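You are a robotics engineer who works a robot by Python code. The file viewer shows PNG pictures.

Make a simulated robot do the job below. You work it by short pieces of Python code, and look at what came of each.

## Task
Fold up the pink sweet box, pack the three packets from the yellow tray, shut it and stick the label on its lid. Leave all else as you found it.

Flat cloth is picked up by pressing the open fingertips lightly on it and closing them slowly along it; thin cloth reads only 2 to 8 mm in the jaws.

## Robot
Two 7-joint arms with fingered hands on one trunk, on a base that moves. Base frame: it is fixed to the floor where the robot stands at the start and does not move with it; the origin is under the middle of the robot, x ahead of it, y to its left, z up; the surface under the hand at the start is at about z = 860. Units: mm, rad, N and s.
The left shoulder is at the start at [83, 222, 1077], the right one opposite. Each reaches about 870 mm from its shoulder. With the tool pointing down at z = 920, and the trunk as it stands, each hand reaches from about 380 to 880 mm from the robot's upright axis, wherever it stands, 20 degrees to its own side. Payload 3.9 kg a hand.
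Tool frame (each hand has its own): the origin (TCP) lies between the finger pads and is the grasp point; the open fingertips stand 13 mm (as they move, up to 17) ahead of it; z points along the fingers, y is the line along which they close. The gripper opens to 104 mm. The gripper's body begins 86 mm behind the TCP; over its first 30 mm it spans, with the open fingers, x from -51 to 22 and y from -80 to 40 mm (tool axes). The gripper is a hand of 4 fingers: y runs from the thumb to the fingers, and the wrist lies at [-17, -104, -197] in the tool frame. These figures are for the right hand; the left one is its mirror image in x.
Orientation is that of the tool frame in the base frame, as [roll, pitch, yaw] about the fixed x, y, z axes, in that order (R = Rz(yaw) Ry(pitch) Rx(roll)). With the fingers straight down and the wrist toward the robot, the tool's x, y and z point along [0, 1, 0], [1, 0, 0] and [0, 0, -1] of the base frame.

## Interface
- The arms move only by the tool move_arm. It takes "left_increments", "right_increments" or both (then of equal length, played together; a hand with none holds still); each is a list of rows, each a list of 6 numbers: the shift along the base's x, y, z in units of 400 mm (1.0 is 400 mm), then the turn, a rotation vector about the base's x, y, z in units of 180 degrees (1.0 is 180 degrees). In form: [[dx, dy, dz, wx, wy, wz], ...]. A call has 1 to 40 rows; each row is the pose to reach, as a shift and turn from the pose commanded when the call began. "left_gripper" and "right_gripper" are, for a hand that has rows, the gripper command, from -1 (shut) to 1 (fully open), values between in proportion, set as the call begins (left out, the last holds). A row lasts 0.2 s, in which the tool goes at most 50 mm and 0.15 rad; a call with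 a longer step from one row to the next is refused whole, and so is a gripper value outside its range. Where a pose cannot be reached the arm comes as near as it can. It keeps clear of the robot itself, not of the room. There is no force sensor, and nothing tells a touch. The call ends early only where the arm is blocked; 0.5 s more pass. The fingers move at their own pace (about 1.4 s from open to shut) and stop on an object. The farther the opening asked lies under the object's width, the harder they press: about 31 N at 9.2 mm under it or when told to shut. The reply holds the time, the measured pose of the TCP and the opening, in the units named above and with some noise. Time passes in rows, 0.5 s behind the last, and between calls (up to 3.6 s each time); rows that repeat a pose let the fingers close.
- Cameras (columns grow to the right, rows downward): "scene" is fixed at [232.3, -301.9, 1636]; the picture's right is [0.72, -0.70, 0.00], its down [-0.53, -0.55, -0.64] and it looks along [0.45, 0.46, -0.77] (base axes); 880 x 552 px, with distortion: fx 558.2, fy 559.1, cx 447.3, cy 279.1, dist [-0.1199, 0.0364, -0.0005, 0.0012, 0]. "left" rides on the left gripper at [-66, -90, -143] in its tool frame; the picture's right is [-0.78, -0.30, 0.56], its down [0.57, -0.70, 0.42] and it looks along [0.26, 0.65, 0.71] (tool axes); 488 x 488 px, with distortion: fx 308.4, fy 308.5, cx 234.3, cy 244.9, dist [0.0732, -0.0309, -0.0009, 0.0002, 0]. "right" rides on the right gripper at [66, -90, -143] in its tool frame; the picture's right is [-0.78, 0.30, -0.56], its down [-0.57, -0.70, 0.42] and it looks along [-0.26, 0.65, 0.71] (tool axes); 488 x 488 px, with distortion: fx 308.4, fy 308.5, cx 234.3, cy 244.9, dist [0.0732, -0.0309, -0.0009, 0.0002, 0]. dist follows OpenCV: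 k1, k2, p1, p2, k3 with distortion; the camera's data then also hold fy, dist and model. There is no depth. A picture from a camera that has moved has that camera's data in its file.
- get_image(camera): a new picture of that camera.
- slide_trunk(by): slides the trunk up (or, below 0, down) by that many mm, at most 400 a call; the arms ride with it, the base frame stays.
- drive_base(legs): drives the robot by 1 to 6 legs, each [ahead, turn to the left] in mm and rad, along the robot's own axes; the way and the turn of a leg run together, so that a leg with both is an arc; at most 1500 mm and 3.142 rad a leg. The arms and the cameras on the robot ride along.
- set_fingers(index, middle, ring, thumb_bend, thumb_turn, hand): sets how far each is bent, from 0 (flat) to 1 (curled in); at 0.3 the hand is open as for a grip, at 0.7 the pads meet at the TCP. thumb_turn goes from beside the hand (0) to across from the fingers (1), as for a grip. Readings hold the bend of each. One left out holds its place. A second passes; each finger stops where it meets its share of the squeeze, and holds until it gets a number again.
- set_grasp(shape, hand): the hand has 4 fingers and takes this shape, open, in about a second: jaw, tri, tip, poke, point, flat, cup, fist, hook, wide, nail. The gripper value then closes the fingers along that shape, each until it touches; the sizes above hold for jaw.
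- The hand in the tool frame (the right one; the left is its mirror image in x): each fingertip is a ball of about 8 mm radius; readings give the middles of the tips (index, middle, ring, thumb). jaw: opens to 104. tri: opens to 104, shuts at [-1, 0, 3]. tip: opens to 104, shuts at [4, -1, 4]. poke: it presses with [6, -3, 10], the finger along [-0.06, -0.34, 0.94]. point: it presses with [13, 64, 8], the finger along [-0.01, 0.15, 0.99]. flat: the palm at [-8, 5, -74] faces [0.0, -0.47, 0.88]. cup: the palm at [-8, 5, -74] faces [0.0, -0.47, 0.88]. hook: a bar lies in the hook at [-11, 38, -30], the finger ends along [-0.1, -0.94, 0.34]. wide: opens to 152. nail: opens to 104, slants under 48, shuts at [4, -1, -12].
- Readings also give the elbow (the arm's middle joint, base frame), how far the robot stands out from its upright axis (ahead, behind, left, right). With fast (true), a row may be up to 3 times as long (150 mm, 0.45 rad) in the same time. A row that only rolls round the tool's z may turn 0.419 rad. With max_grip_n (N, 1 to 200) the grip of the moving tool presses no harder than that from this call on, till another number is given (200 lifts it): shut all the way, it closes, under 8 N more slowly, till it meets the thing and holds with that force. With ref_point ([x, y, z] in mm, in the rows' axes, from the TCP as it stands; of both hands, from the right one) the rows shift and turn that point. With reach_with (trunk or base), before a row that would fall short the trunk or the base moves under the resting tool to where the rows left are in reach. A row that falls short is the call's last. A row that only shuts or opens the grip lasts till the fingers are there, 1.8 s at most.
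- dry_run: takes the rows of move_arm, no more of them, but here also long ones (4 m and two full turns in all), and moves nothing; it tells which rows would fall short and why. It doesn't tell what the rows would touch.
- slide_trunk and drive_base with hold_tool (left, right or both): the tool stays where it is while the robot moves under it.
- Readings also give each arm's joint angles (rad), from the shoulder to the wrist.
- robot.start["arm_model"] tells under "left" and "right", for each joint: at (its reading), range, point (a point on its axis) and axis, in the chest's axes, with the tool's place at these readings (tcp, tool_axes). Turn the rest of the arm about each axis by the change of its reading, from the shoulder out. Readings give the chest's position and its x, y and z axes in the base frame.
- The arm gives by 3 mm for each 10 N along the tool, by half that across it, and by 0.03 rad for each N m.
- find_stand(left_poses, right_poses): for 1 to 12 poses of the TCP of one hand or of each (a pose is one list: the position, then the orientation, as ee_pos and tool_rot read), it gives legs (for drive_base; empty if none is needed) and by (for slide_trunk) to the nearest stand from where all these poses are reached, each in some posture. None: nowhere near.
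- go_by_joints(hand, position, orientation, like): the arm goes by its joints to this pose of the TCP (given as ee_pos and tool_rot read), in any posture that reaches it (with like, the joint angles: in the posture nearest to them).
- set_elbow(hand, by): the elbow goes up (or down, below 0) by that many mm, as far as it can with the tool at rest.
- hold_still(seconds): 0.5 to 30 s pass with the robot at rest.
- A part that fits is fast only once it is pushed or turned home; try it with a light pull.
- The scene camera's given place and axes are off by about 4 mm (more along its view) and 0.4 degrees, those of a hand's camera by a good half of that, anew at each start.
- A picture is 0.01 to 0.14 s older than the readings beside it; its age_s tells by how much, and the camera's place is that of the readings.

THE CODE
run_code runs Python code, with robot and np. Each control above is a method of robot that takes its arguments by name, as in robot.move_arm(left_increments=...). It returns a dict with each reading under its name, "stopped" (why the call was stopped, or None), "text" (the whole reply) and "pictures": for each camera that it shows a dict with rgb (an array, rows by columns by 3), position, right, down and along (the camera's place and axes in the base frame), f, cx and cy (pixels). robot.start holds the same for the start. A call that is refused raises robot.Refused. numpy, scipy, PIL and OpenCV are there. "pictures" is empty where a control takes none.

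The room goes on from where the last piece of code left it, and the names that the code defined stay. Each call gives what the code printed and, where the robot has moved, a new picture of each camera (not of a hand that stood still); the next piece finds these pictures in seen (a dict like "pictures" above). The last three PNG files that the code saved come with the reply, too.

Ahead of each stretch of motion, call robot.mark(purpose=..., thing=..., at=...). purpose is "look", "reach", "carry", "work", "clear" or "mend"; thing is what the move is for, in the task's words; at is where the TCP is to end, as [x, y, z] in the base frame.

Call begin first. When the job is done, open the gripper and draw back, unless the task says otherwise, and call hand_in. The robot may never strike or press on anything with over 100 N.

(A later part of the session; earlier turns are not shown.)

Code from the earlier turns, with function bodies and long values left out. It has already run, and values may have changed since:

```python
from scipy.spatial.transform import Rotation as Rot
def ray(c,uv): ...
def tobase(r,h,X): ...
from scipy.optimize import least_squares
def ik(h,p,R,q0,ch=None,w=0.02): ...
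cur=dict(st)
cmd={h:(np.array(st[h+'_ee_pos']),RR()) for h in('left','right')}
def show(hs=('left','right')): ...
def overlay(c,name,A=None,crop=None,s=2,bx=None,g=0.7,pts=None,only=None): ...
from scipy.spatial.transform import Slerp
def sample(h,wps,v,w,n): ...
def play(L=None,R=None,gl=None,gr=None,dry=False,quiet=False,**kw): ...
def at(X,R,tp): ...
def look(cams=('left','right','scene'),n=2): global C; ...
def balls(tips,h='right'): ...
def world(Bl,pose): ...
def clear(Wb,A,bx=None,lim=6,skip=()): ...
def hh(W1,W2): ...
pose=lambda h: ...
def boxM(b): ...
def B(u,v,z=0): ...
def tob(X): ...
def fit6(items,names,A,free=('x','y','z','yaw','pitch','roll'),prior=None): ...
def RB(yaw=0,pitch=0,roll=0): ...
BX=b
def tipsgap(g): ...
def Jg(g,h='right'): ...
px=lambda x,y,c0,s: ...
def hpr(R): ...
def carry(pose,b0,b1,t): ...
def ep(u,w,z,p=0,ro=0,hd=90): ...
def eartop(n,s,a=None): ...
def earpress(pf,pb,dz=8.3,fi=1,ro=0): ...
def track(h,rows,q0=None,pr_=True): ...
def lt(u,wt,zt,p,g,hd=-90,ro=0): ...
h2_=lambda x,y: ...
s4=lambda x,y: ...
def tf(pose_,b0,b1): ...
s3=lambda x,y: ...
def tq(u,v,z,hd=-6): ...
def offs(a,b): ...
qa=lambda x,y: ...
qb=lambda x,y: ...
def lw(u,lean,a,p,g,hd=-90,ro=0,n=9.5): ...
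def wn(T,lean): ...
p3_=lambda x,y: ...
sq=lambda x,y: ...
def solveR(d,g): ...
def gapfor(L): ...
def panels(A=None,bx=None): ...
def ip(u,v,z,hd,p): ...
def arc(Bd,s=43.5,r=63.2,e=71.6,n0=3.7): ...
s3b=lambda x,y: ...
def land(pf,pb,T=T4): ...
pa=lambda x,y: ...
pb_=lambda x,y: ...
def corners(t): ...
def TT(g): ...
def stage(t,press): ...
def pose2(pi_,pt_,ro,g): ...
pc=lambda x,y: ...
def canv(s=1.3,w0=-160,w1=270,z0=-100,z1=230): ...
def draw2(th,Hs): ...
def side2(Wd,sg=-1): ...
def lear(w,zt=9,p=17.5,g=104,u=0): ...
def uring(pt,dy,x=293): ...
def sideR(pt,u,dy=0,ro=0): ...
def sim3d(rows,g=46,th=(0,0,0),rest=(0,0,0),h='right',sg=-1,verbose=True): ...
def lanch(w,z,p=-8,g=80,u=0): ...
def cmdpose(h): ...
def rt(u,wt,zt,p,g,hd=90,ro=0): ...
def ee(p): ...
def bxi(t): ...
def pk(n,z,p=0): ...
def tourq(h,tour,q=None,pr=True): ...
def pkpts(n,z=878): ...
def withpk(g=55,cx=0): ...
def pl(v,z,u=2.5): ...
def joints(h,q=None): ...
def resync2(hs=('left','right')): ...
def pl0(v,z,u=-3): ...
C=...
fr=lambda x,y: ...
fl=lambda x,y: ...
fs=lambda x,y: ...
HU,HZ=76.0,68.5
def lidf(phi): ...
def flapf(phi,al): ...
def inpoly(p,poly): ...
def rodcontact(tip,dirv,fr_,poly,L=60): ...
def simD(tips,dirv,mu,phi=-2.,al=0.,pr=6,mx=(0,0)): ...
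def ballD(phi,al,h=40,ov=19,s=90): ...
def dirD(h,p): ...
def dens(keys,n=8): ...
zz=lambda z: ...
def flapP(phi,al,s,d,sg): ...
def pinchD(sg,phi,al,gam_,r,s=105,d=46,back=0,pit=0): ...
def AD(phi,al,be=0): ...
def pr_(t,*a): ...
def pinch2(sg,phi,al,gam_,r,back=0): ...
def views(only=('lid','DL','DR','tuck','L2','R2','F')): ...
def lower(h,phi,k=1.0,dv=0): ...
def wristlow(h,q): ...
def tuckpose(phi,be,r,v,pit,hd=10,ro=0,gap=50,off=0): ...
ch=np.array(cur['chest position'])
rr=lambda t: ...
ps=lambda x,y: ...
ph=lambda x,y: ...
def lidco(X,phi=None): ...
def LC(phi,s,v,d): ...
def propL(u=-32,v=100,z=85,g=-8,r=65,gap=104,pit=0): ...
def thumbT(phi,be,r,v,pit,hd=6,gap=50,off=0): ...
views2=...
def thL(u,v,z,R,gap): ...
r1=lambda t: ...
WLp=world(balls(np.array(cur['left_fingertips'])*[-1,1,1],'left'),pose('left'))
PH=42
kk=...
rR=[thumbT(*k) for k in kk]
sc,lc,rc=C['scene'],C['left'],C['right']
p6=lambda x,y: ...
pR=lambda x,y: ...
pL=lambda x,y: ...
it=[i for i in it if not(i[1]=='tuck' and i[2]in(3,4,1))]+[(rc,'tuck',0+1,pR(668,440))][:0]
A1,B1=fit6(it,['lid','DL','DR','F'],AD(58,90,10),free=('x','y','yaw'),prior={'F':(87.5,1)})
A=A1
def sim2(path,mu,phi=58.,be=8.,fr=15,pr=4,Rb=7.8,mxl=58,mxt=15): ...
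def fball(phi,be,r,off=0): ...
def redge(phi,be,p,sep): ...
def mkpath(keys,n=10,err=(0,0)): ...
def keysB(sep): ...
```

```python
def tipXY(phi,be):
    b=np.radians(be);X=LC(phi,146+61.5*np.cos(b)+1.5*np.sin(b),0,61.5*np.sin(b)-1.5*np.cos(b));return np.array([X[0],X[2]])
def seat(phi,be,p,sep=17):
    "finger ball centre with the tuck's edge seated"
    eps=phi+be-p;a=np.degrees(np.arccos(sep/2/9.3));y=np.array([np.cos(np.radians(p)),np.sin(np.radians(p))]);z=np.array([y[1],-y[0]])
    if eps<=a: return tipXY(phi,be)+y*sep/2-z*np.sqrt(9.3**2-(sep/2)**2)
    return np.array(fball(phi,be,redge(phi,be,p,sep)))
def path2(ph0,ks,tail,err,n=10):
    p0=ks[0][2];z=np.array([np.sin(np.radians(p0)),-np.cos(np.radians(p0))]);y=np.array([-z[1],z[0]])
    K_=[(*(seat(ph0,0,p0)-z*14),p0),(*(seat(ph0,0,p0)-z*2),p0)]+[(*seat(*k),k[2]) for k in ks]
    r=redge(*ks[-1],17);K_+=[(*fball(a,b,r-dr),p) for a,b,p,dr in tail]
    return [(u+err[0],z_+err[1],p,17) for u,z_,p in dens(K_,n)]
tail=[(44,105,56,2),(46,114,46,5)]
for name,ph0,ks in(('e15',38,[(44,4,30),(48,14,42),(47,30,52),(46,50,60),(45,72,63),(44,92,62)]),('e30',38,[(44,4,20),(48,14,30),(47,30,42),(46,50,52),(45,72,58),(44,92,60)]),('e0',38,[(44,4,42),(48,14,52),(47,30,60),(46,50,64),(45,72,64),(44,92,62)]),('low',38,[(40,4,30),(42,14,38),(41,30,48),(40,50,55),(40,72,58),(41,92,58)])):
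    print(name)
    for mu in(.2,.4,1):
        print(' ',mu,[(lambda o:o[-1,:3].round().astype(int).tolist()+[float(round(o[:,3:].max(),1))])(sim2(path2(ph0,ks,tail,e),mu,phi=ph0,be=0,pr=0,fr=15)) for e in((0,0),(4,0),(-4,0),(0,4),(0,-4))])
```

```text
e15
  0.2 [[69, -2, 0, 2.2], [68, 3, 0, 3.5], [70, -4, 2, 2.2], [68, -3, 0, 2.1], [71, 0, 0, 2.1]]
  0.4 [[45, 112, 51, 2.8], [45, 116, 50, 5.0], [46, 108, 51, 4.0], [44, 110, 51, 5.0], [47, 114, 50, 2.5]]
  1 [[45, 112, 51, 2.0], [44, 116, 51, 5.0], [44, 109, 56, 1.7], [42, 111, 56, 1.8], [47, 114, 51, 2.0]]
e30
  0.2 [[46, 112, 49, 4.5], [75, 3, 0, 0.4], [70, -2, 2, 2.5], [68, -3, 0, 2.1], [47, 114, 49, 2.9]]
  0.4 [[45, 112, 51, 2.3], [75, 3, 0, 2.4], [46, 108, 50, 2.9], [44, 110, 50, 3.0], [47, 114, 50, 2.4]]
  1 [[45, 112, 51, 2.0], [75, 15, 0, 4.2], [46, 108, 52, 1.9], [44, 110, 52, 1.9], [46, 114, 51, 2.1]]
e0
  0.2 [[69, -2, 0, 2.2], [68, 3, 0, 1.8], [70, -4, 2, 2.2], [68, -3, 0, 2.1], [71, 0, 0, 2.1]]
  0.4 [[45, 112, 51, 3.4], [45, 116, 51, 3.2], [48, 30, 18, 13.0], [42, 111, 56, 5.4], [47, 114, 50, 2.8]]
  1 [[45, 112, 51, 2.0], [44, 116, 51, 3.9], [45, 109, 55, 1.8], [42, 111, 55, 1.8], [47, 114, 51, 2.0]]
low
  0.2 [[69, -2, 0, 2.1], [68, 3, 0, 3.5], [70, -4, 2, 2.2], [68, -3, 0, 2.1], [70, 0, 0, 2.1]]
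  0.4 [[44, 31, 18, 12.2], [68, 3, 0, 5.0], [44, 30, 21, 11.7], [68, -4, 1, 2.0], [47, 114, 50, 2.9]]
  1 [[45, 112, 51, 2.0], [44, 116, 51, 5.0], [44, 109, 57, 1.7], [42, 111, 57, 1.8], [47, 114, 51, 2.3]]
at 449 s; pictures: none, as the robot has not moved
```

```python
BX.update(x=541.0,y=-35.5,yaw=-8.3);A=AD(60,86,3)
mid=tipsgap(104)[1]*[-1,1,1]
print(tob(cmd['left'][0]+cmd['left'][1]@mid),np.round(hpr(cmd['left'][1])))
rL=[at(B(u,v,z),RB(g,0,-69),mid) for u,v,z,g in((85.5,103,70,-6),(87,99,69,-12),(87,95,67,-17),(86.5,93,65,-19))]
for p in rL:
    Wl=world(Jg(104,'left'),p);print(tob(Wl[0][np.char.endswith(Wl[1],'T'),:3]).tolist(),clear(Wl,AD(60,86,3),lim=5),clear(Wl,AD(35,86,3),lim=5).get('lid'))
def pinchT(phi,be,p,v=56,dep=6,back=0,hd=4):
    b=np.radians(be);r=63-dep;return at(B(*LC(phi,146+r*np.cos(b)+1.5*np.sin(b),v,r*np.sin(b)-1.5*np.cos(b))),RB(hd,p),[0,-1,3.5+back])
pre=pinchT(38,0,38,back=32)
print(tob(cmd['right'][0]),tob(pre[0]))
th=tipsgap(50)[3]
wR=[at(B(-72,66,190),RB(6,14),th),at(B(-80,62,225),RB(5,24),tipsgap(40)[3]),pre]
rR=sample('right',wR,30,.12,6)
for p in rR: print(tob(p[0])[0],[clear(world(Jg(40),p),AD(f,86,0),lim=6) for f in(50,44,38,33)])
print(play(rL,rR,dry=True),track('left',rL[-1:]),wristlow('left',track('left',rL,pr_=False)))
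```

```text
[[ 84.  104.   70.3]] [ -0.   0. -69.]
[[84.6, 94.8, 91.5], [85.5, 103.0, 70.0], [86.8, 115.3, 49.0], [-33.5, 113.9, 81.2]] {'B': ('middleT', -0.2), 'lid': ('middleT', -0.2), 'BL': ('ringT', 2.9), 'L1': ('thumbT', 3.1), 'L2': ('thumbT', 2.7), 'L3': ('thumbT', 3.2), 'DL': ('thumbT', -1.4)} ('middleT', -0.2)
[[85.3, 90.9, 90.5], [87.0, 99.0, 69.0], [89.6, 111.1, 48.0], [-30.2, 122.3, 80.2]] {'B': ('middleT', 1.2), 'lid': ('middleT', 1.2), 'L1': ('thumbT', 3.1), 'L2': ('thumbT', 3.1), 'DL': ('middleT', 4.0)} ('middleT', 1.2)
[[84.6, 87.1, 88.5], [87.0, 95.0, 67.0], [90.6, 106.8, 46.0], [-27.7, 128.4, 78.2]] {'B': ('middleT', 1.3), 'lid': ('middleT', 1.3)} ('middleT', 1.3)
[[83.8, 85.2, 86.5], [86.5, 93.0, 65.0], [90.5, 104.7, 44.0], [-27.0, 130.4, 76.2]] {'B': ('middleT', 0.8), 'lid': ('middleT', 1.3)} ('middleT', 1.3)
[[-40.3  74.3 179.9]] [[-68.8  54.5 258. ]]
[-39.6  69.6 200.5] [{'tuck': ('thumbT', -8.4)}, {'tuck': ('thumb1', 4.0)}, {'tuck': ('indexT', 3.6)}, {'lid': ('middleT', 4.1), 'tuck': ('middleT', -8.6)}]
[-46.5  67.  219.2] [{'tuck': ('thumbT', 0.3)}, {'tuck': ('thumb2', 1.8)}, {}, {'tuck': ('indexT', -4.8)}]
[-53.6  64.5 237.7] [{}, {'tuck': ('thumbT', 2.2)}, {}, {'tuck': ('indexT', 0.3)}]
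[-58.8  61.2 245.4] [{}, {}, {}, {'tuck': ('indexT', 2.6)}]
[-63.8  57.9 251.7] [{}, {}, {}, {}]
[-68.8  54.5 258. ] [{}, {}, {}, {}]
left hand would fall short: row 5, 6 (row 5: joint 3 at its end (1 is at the shoulder); short by 4.0 mm and 0.035 rad; the last pose is in reach with the trunk moved by -50.0 mm; with reach_with the robot looks for a place from which the rows are in reach)
0 [ 1.37  0.43 -2.56  0.36  1.08  1.29  2.46] 1.7 2.2
False [ 1.37484381  0.42937743 -2.55562899  0.36063816  1.08455576  1.29264303
  2.46066783] (np.float64(36.6), array([571., 285., 994.]))
at 452 s; pictures: scene
```

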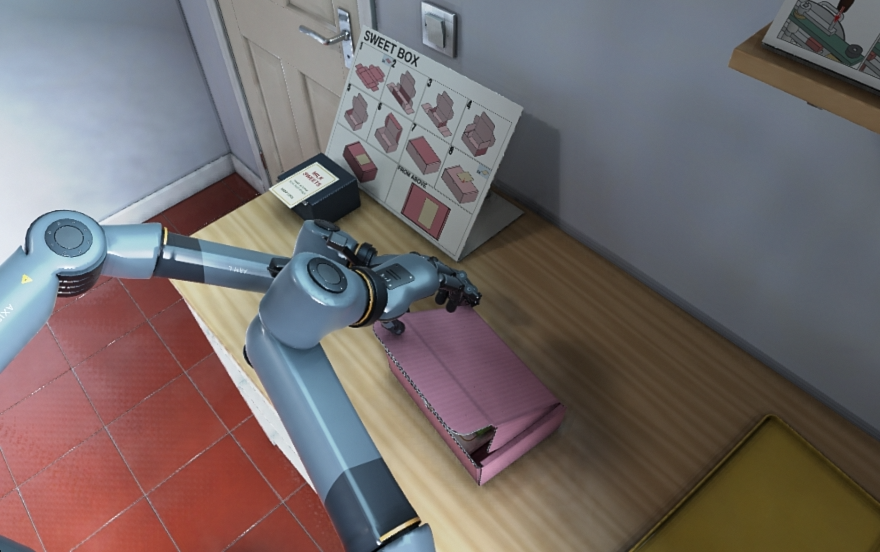

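```python
rL=[at(B(u,v,z),RB(g,0,-68),mid) for u,v,z,g in((85.5,103,70,-5),(86.8,100,69,-10),(86.8,98.5,67,-12.5),(86.5,98,65.5,-13))]
def thumbPolar(rho,tht,v,p,gap): return at(B(*LC(tht,rho,v,0)),RB(5,p),tipsgap(gap)[3])
pre=pinchT(38,0,38,back=21)
rR=[thumbPolar(184,55,68,14,50),thumbPolar(190,52,66,19,46),thumbPolar(199,49,63,24,42),thumbPolar(209,46.5,60,29,38),thumbPolar(218,45,57,34,34),pre]
print([tob(p[0])[0].tolist() for p in rR],lidco(pre[0]+tipsgap(30)@pre[1].T,38).tolist())
if play(rL,rR,dry=True):
    robot.mark(purpose='mend',thing='take the tuck flap by its edge instead',at=[float(x) for x in pre[0]])
    play(rL,rR,gr=30);look();A=AD(38,85,0);views2()
    print(tob(tobase(cur,'left',cur['left_fingertips'])).tolist(),lidco(tobase(cur,'right',cur['right_fingertips'])).tolist())
```

```text
[[-42.3, 70.8, 185.3], [-44.2, 68.6, 198.9], [-47.7, 65.3, 214.2], [-52.3, 62.0, 228.8], [-58.1, 58.8, 239.9], [-62.1, 55.0, 249.3]] [[223.2, 64.9, -25.2], [222.3, 45.5, -26.3], [225.4, 24.9, -27.5], [224.5, 53.8, 21.7]]
every row is in reach
t 455.4 stopped None chest [-138.8, 1.0, 1135.2]
left [585.6, 67.7, 938.9] err [ 0.6 -2.1 -0.5] [-0.004  0.002  0.001] gap 99.1 jaw q [1.38, 0.65, -2.06, 0.7, 0.63, 1.03, 2.43]
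    tips [[-12.1, 57.0, 2.9], [9.8, 59.9, 3.1], [35.4, 60.0, 0.1], [-0.3, -60.3, 0.6]] bend [0.31, 0.3, 0.3, 0.14, 0.97]
    base [[636.1, 40.4, 949.0], [641.7, 46.7, 928.6], [646.2, 58.1, 906.0], [529.1, 88.9, 939.0]]
right [485.8, 24.5, 1110.9] err [-1.7 -3.4 -0.8] [ 0.002  0.003 -0.004] gap 30.2 jaw q [1.31, 0.65, -1.14, 1.96, 0.16, -1.63, 1.49]
    tips [[8.7, 22.8, 4.4], [-10.5, 23.1, 4.7], [-29.9, 22.9, 1.7], [0.4, -23.2, 3.4]] bend [0.58, 0.58, 0.58, 0.58, 1.0]
    base [[507.1, 31.5, 1121.4], [506.0, 12.3, 1121.3], [502.5, -6.8, 1123.5], [469.6, 26.2, 1094.0]]
[[83.2, 88.8, 86.6], [87.8, 95.9, 66.2], [90.6, 107.9, 43.6], [-29.7, 121.4, 76.6]] [[223.5, 61.4, -23.4], [222.4, 42.3, -24.6], [224.5, 22.8, -25.4], [224.3, 50.8, 22.1]]
at 455 s; pictures: scene, right, left, s.png, a.png
```

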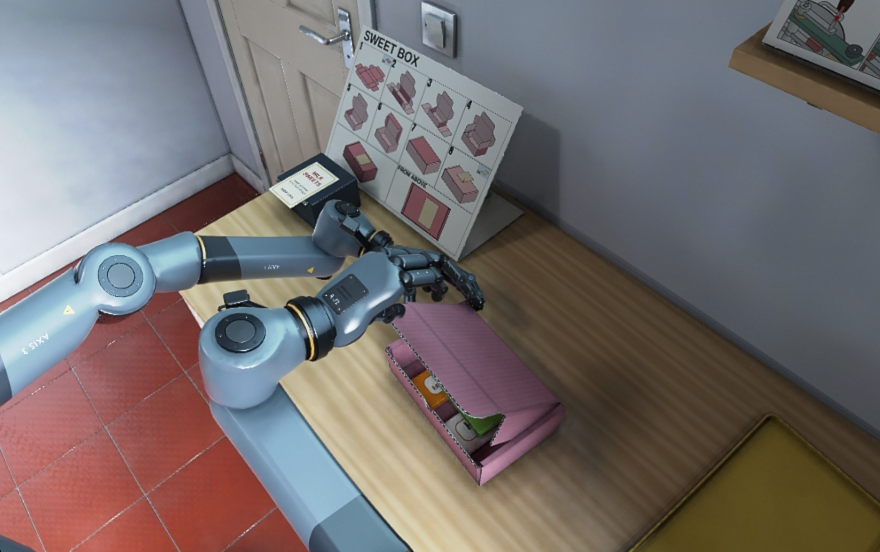

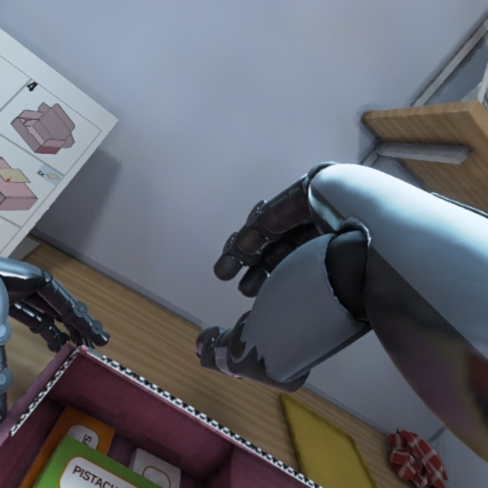

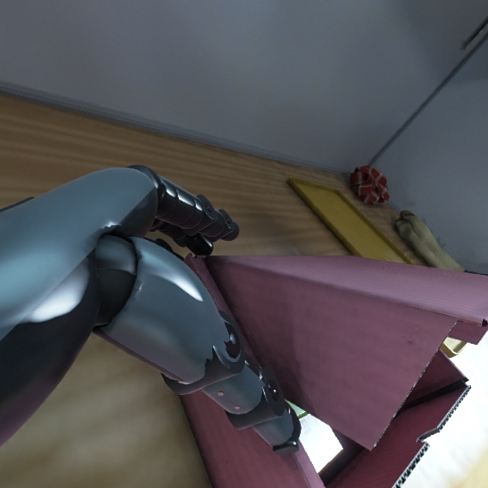

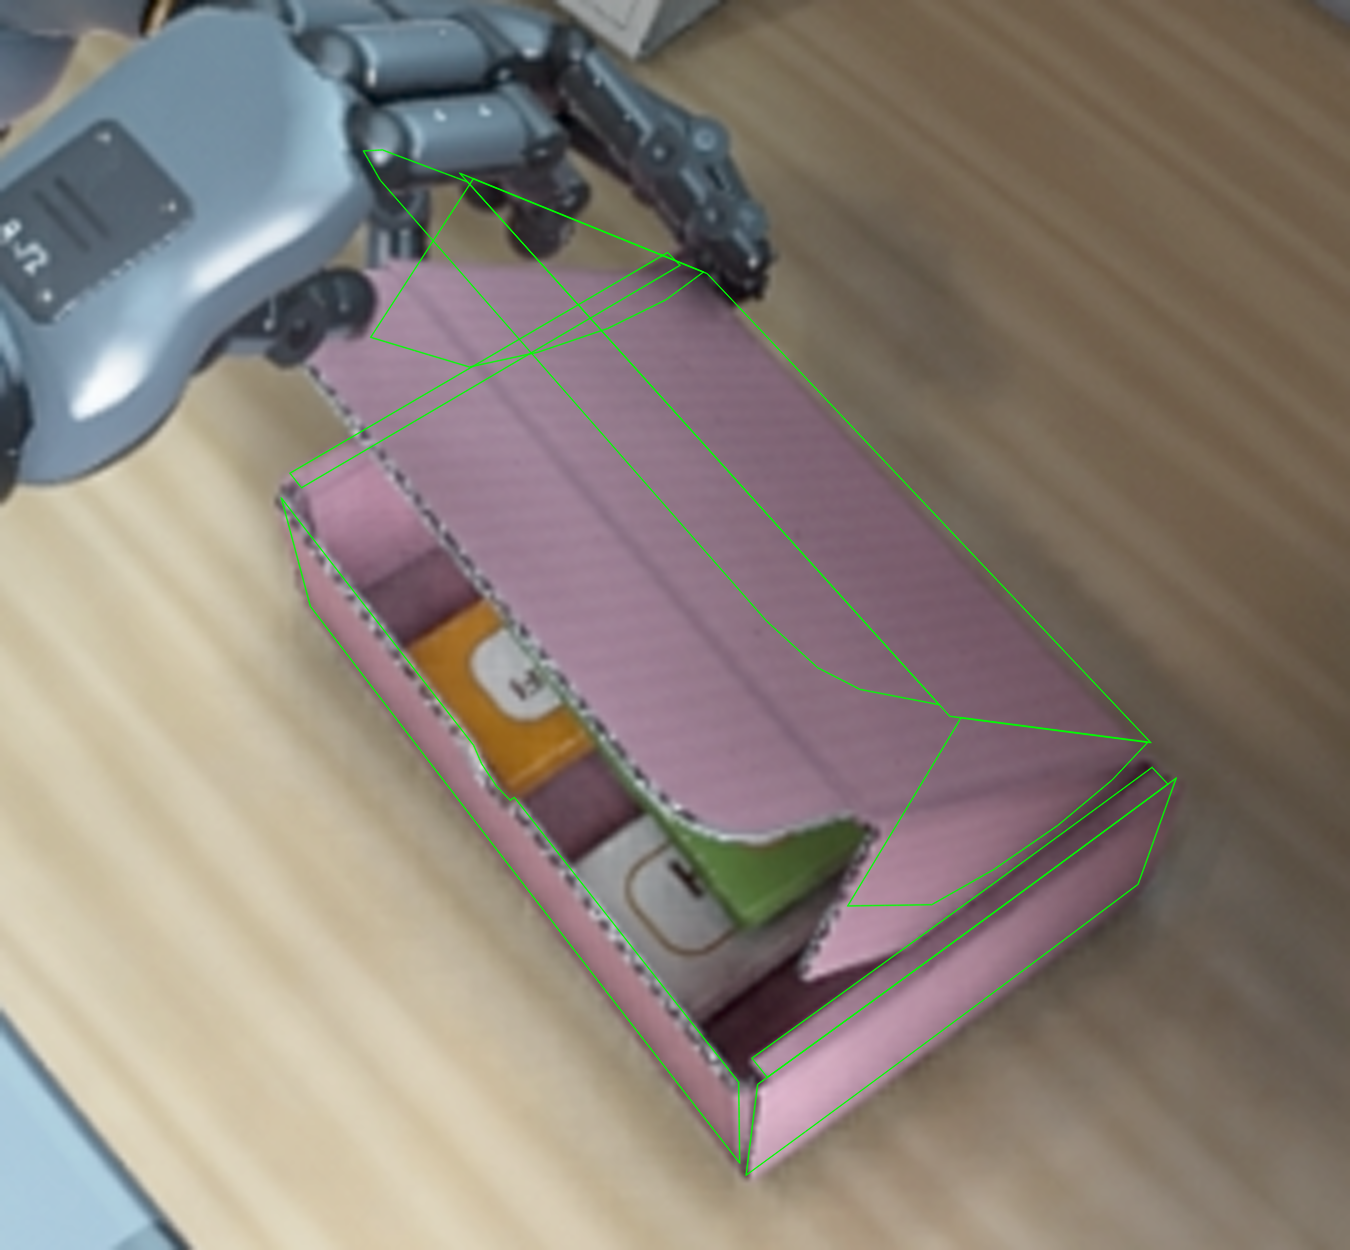

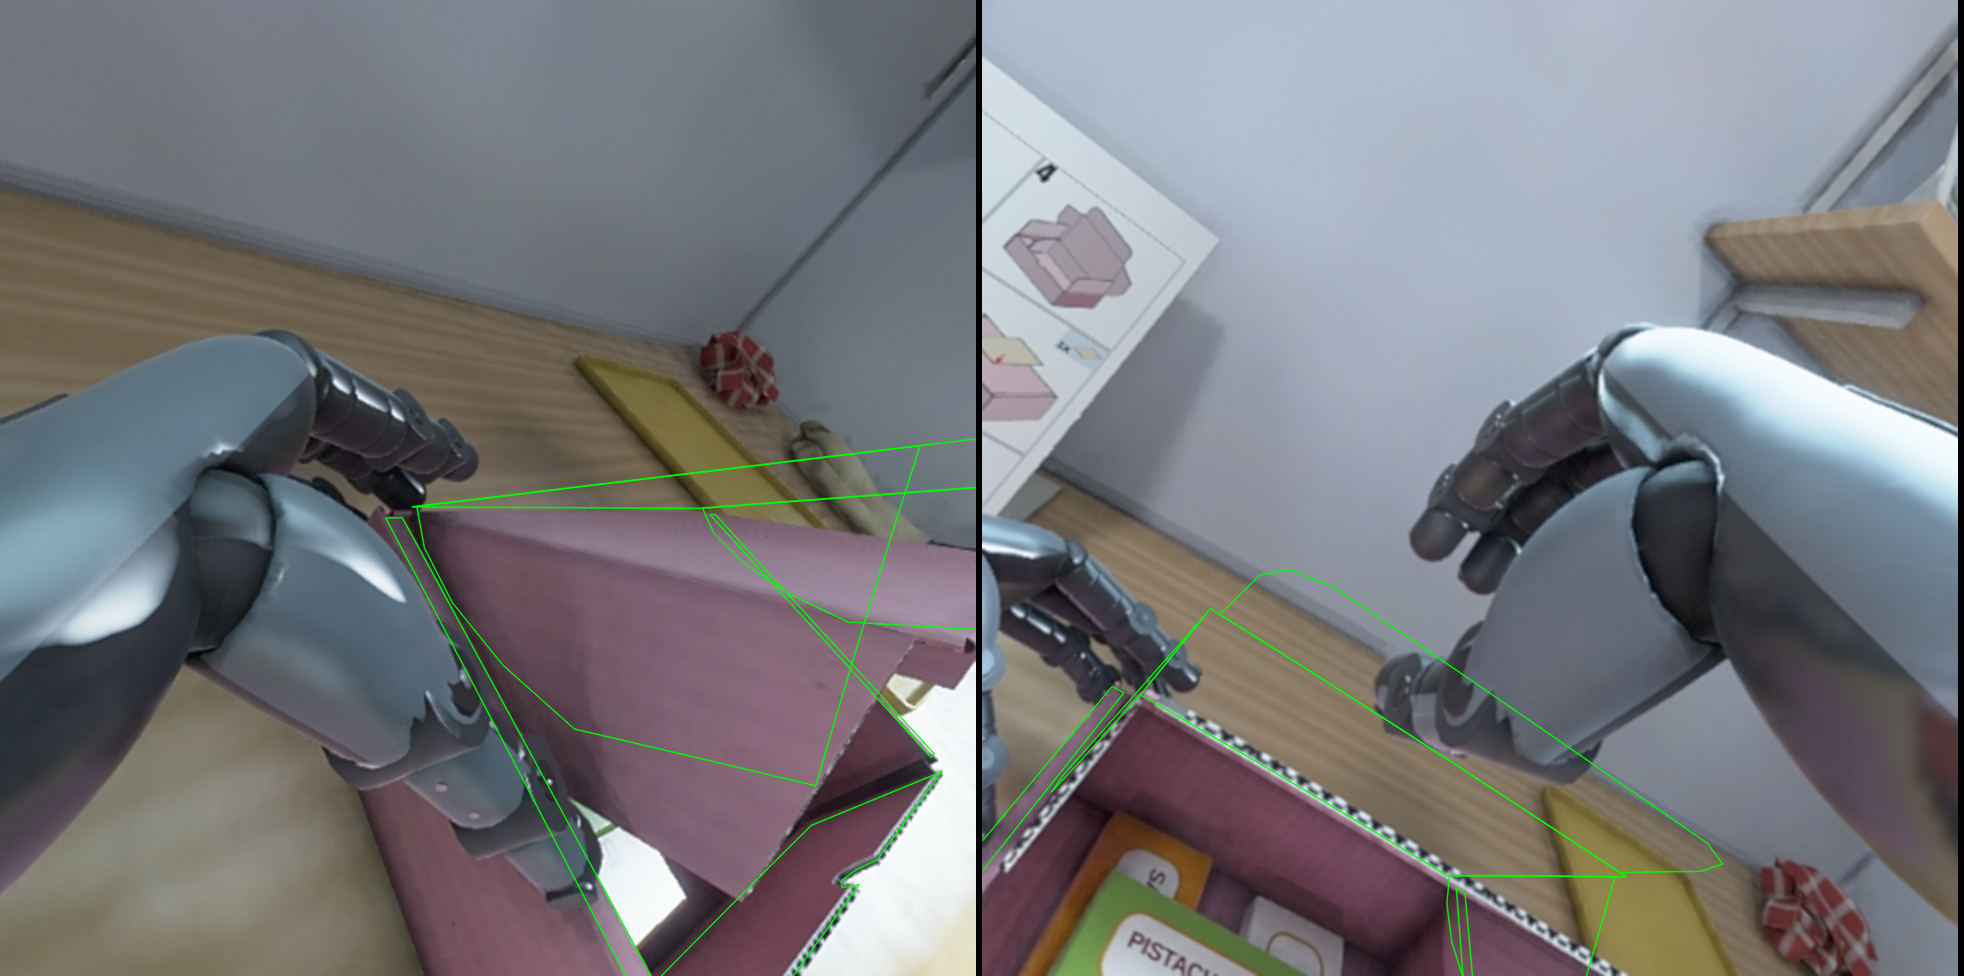

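```python
look(n=3);A=AD(51.5,86,1)
overlay(C['scene'],'s.png',A,crop=(360,280,580,495),s=6,g=0.6,only=('lid','DL','DR','tuck','L2','R2','F','R1'))
overlay(C['right'],'r.png',A,crop=(0,290,330,488),s=4,g=0.6,only=('lid','DL','DR','tuck','L2','R2','F','R1'))
overlay(C['left'],'l.png',A,crop=(160,230,488,488),s=4,g=0.6,only=('lid','DL','DR','tuck','L2','R2','F','R1'))
```

```text
at 455 s; pictures: s.png, r.png, l.png
```

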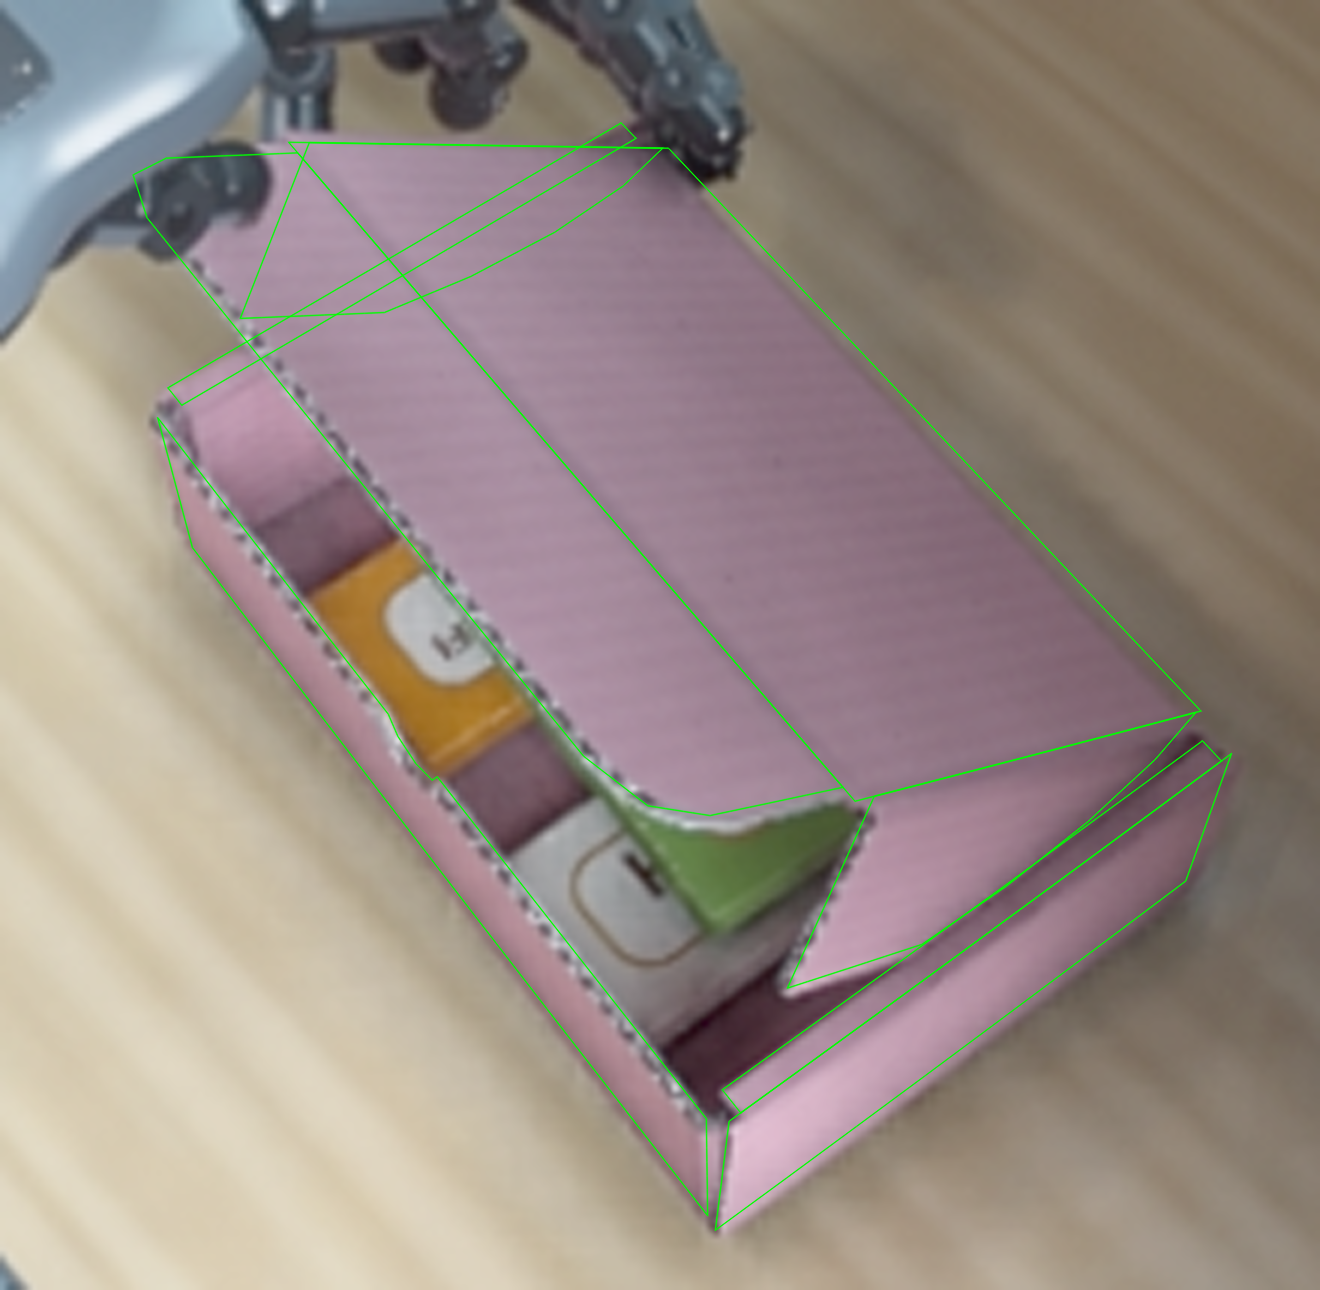

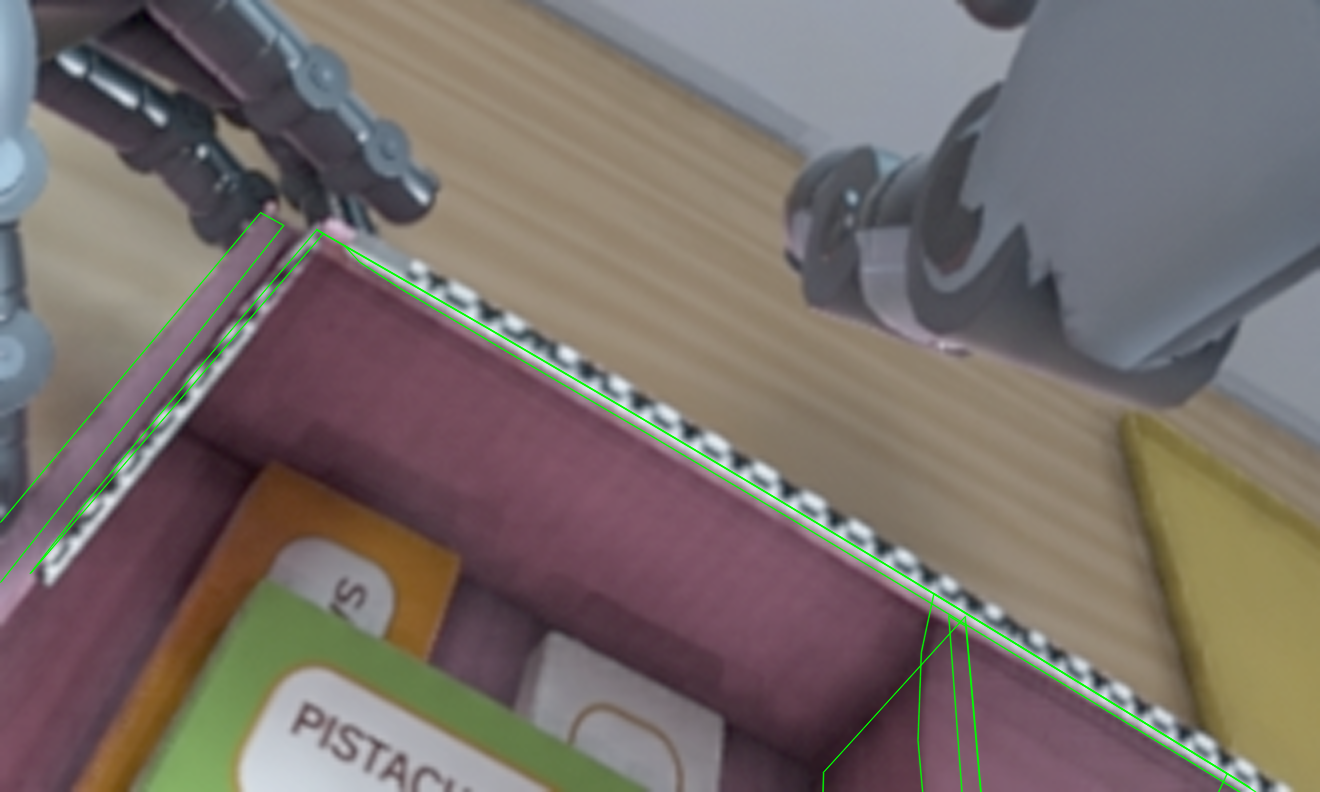

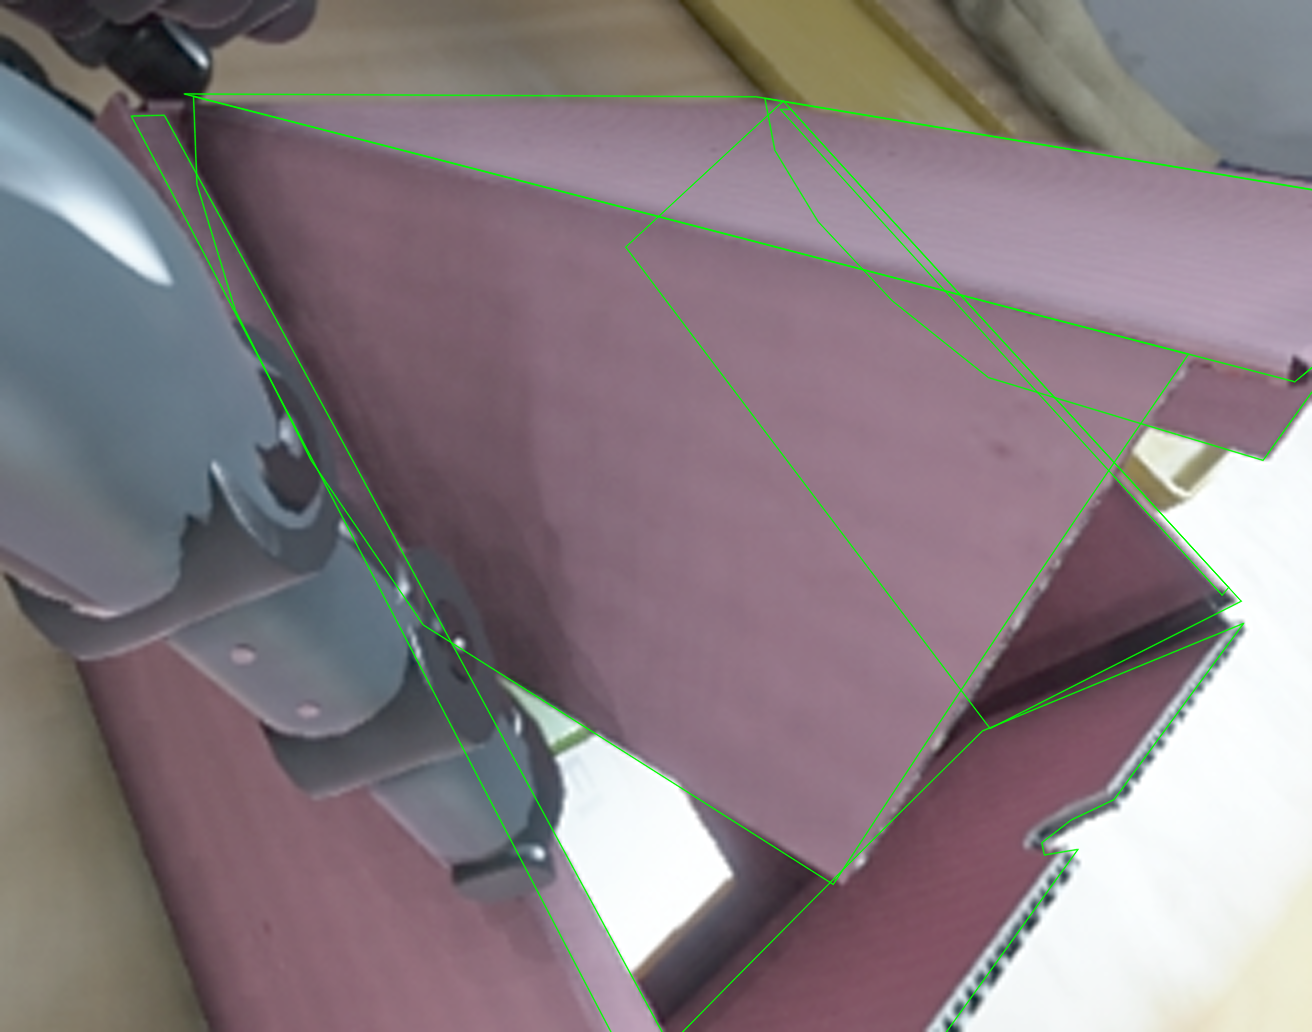

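```python
def edge_uz(obs,v=55):
    M,t=boxM(BX);Aq=[];bq=[]
    for c,uv in obs:
        d=ray(c,uv);n=np.linalg.svd(d)[2][-1];nb=M.T@n;o=M.T@(c['position']-t);Aq.append(nb[[0,2]]);bq.append(nb@o-nb[1]*v)
    return np.linalg.lstsq(np.array(Aq),np.array(bq),rcond=None)[0]
E=edge_uz([(C['right'],[px(x,y,(0,290),4) for x,y in((420,270),(760,478),(1270,783))]),(C['scene'],[px(x,y,(360,280),6) for x,y in((195,262),(300,393),(430,555),(585,752))])])
print(E,tipXY(51.5,1),np.hypot(E[0]-HU,E[1]-HZ))
HD=4;VT=56
def fpose(u,z,p,v=VT,gap=0,hd=HD):
    T=tipsgap(gap);fb=np.array([0,T[1][1]+.3,T[1][2]]);return at(B(u,v,z),RB(hd,p),fb)
def pinchfb(phi,be,p,dep=6):
    eps=np.radians(phi+be-p);return np.array(fball(phi,be,63-dep-8.5*np.tan(eps),off=-1))
keyP=[(51.5,1,52,0),(49,5,58,0),(46.5,11,63,0),(44.5,21,66,0),(43,35,68,0),(43,50,68,.15),(43,65,67,.6),(43,80,65,1),(43,93,62,1)]
FP=[fpose(*((1-w)*pinchfb(a,b,p)+w*seat(a,b,p) if w<1 else seat(a,b,p)),p) for a,b,p,w in keyP]
for k,p in zip(keyP,FP): print(k,tob(p[0])[0],clear(world(Jg(0),p),AD(k[0],86,k[1]),lim=12))
R52=RB(HD,52);g0=pinchT(51.5,1,52,v=VT);print(tob(g0[0]))
app=[pinchT(43,0,43,v=VT,back=22),pinchT(48,0,48,v=VT,back=21),pinchT(51,1,52,v=VT,back=16),pinchT(51.5,1,52,v=VT,back=6),g0]
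print([clear(world(Jg(22),p),A,lim=6) for p in app])
play(None,app+FP[1:],dry=True)
q=np.array(cur['right_joint angles'])
for p in app[-1:]+FP[2::2]:
    q,_,_=ik('right',*p,q,ch);print(q.round(2),wristlow('right',q))
WLp=world(Jg(104,'left'),pose('left'));print(hh(WLp,world(Jg(0),FP[-1])),cur['left_elbow'])
```

```text
[-86.19415936 199.76895003] [-86.13887918 198.01599484] 208.65877065991634
(51.5, 1, 52, 0) [-85.4  55.4 198.1] {'tuck': ('thumbT', -2.7)}
(49, 5, 58, 0) [-82.5  55.5 201.6] {'tuck': ('thumbT', -2.6)}
(46.5, 11, 63, 0) [-80.5  55.5 203.2] {'tuck': ('thumbT', -2.7)}
(44.5, 21, 66, 0) [-81.   55.5 199.7] {'tuck': ('thumbT', -2.7)}
(43, 35, 68, 0) [-82.4  55.5 190.7] {'tuck': ('thumbT', -3.3)}
(43, 50, 68, 0.15) [-84.9  55.5 176.6] {'tuck': ('thumbT', -5.1)}
(43, 65, 67, 0.6) [-86.   55.5 162.5] {'tuck': ('thumbT', -5.2)}
(43, 80, 65, 1) [-83.6  55.5 148.3] {'tuck': ('thumbT', -0.6)}
(43, 93, 62, 1) [-75.5  55.5 139.5] {'tuck': ('thumbT', 0.6)}
[[-84.7  55.9 198.2]]
[{}, {}, {}, {}, {}]
every row is in reach
[ 1.23  0.65 -1.38  1.98 -0.24 -1.65  1.68] (np.float64(142.5), array([ 245.,   33., 1101.]))
[ 1.24  0.65 -1.47  1.92 -0.45 -1.65  1.77] (np.float64(103.1), array([ 246.,   32., 1063.]))
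[ 1.23  0.63 -1.54  1.87 -0.57 -1.67  1.83] (np.float64(71.3), array([ 245.,   32., 1031.]))
[ 1.19  0.61 -1.57  1.84 -0.59 -1.68  1.87] (np.float64(47.0), array([ 242.,   33., 1007.]))
[ 1.17  0.6  -1.56  1.82 -0.52 -1.63  1.87] (np.float64(43.2), array([ 251.,   31., 1003.]))
('thumbT', 'thumbT', 80.7) [224.5, 307.2, 1111.3]
at 455 s; pictures: scene
```

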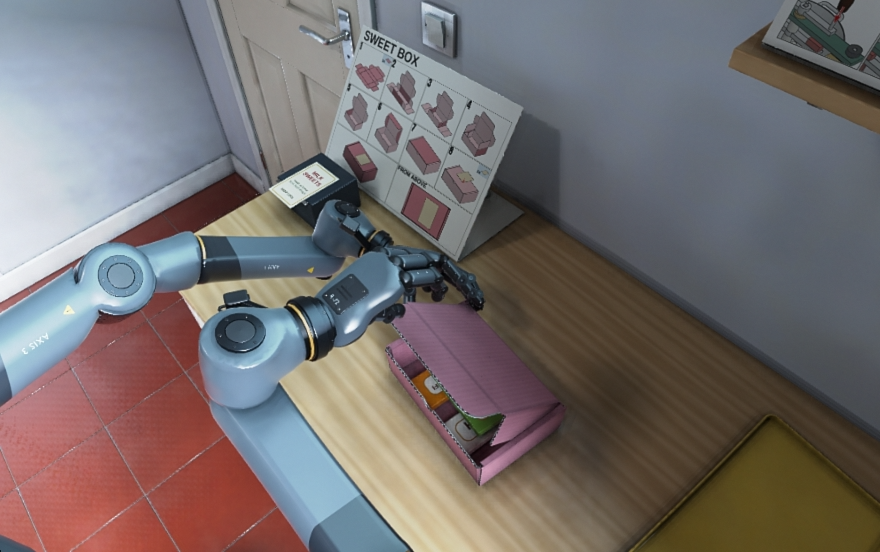

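```python
robot.mark(purpose='reach',thing='edge of the tuck flap',at=[float(x) for x in g0[0]])
play(None,app[:-1]+[pinchT(51.3,1,52,v=VT,dep=6.5)],gr=18)
look(('right','scene'));print(lidco(tobase(cur,'right',cur['right_fingertips'])).tolist())
overlay(C['right'],'r.png',A,crop=(60,200,380,440),s=4,g=0.6,only=('lid','tuck'),pts=tobase(cur,'right',cur['right_fingertips']))
overlay(C['scene'],'s.png',A,crop=(340,260,500,420),s=6,g=0.6,only=('lid','tuck'),pts=tobase(cur,'right',cur['right_fingertips']))
```

```text
t 456.9 stopped None chest [-138.9, 1.1, 1136.6]
right [467.0, 32.6, 1061.1] err [0.9 0.7 0.2] [ 0.001  0.004 -0.006] gap 16.7 jaw q [1.23, 0.64, -1.38, 1.98, -0.24, -1.65, 1.68]
    tips [[8.2, 16.9, 3.2], [-10.4, 16.9, 3.7], [-30.0, 17.3, 1.1], [-0.1, -18.0, 3.0]] bend [0.64, 0.63, 0.63, 0.64, 1.0]
    base [[480.6, 39.7, 1072.4], [479.5, 21.1, 1072.1], [476.1, 1.8, 1074.0], [458.2, 33.2, 1045.1]]
[[202.8, 65.7, -19.5], [201.5, 47.2, -20.2], [203.0, 27.5, -21.4], [202.4, 56.1, 15.1]]
at 457 s; pictures: scene, right, r.png, s.png
```

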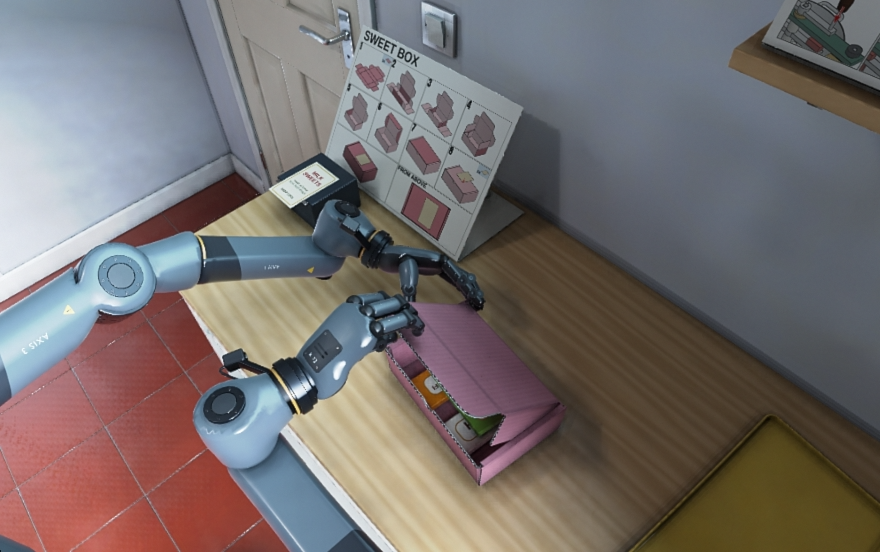

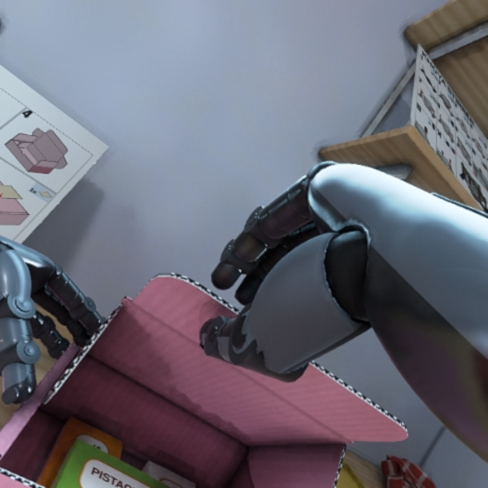

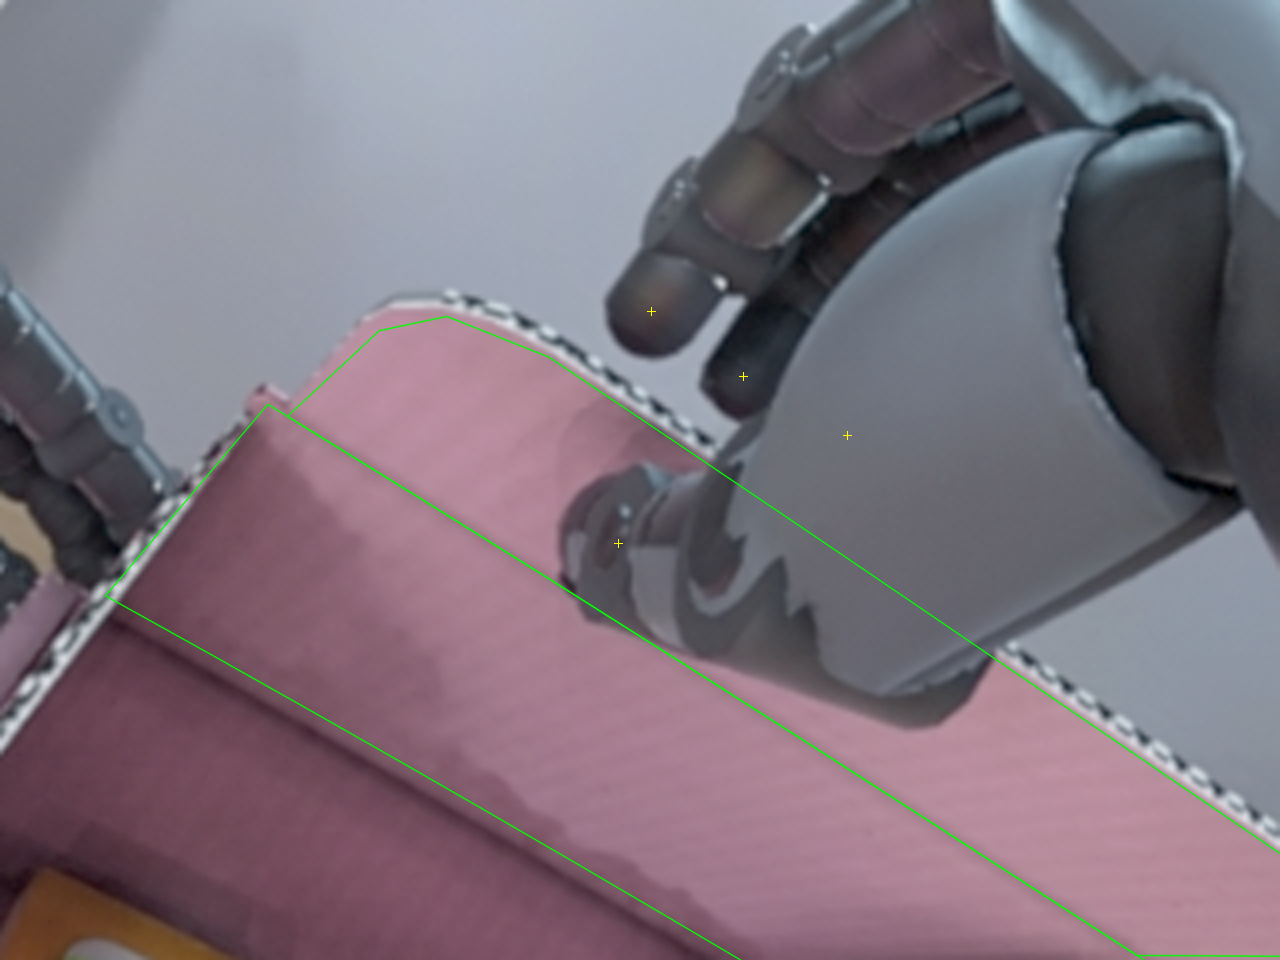

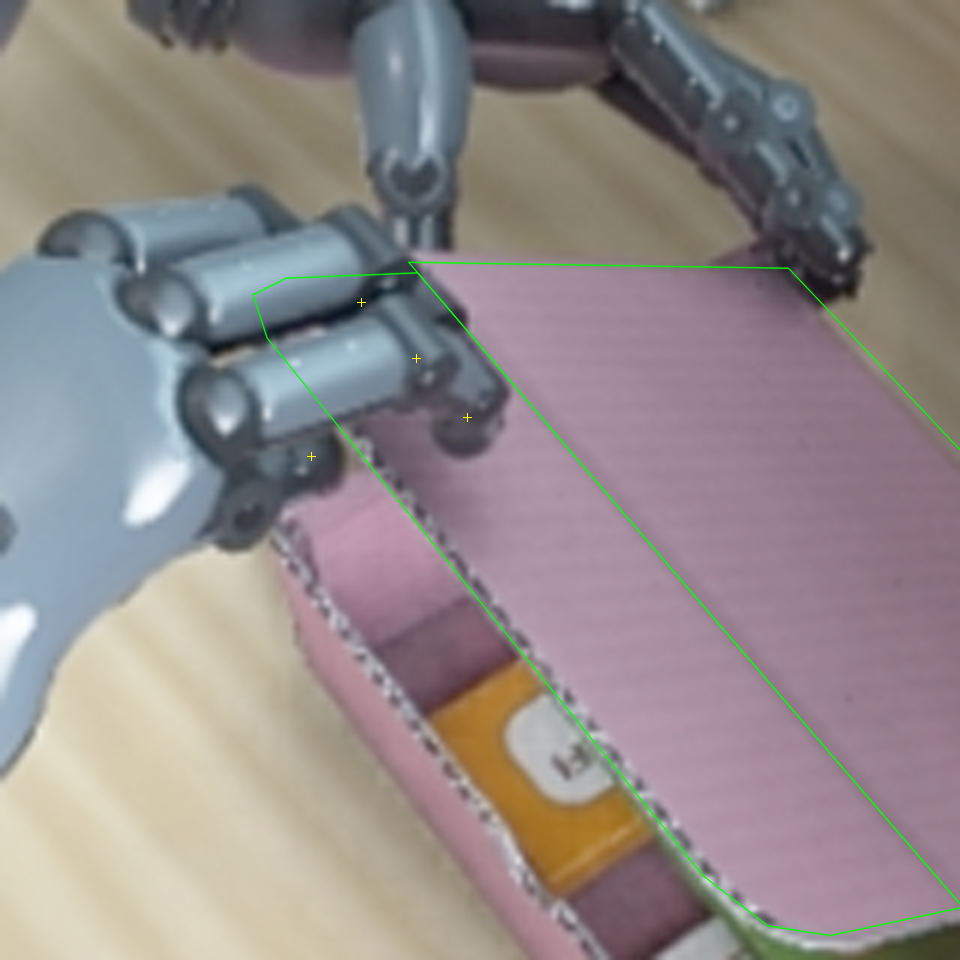

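```python
robot.mark(purpose='work',thing='fold the tuck flap',at=[float(x) for x in FP[-1][0]])
play(None,[cmd['right']],gr=0,max_grip_n=10,quiet=True);print(cur['right_finger_gap'],cur['right_fingertips'])
def interp(P,n=2):
    o=[]
    for a,b in zip(P[:-1],P[1:]):
        sl=Slerp([0,1],Rot.from_matrix([a[1],b[1]]))
        o+=[(a[0]+(b[0]-a[0])*t,sl(t).as_matrix()) for t in np.arange(1,n+1)/n]
    return o
play(None,FP[1:4]+interp(FP[3:5]))
look();A=AD(43,86,35);views2()
```

```text
0.0 [[7.4, 7.3, 3.6], [-11.4, 6.9, 4.5], [-29.6, 6.1, 0.3], [-0.4, -8.0, 2.6]]
t 459.9 stopped None chest [-139.4, 0.3, 1135.4]
right [465.7, 32.9, 1054.6] err [-1.7  1.5  1.5] [-0.001 -0.001 -0.007] gap 0.0 jaw q [1.23, 0.62, -1.54, 1.87, -0.56, -1.68, 1.83]
    tips [[6.9, 7.7, 3.7], [-11.4, 6.9, 4.5], [-30.0, 6.7, -0.1], [-0.3, -7.3, 3.5]] bend [0.7, 0.7, 0.7, 0.7, 1.0]
    base [[472.6, 39.3, 1060.4], [471.5, 21.0, 1059.3], [465.7, 2.8, 1060.9], [466.2, 32.6, 1046.5]]
at 460 s; pictures: scene, right, s.png, a.png
```

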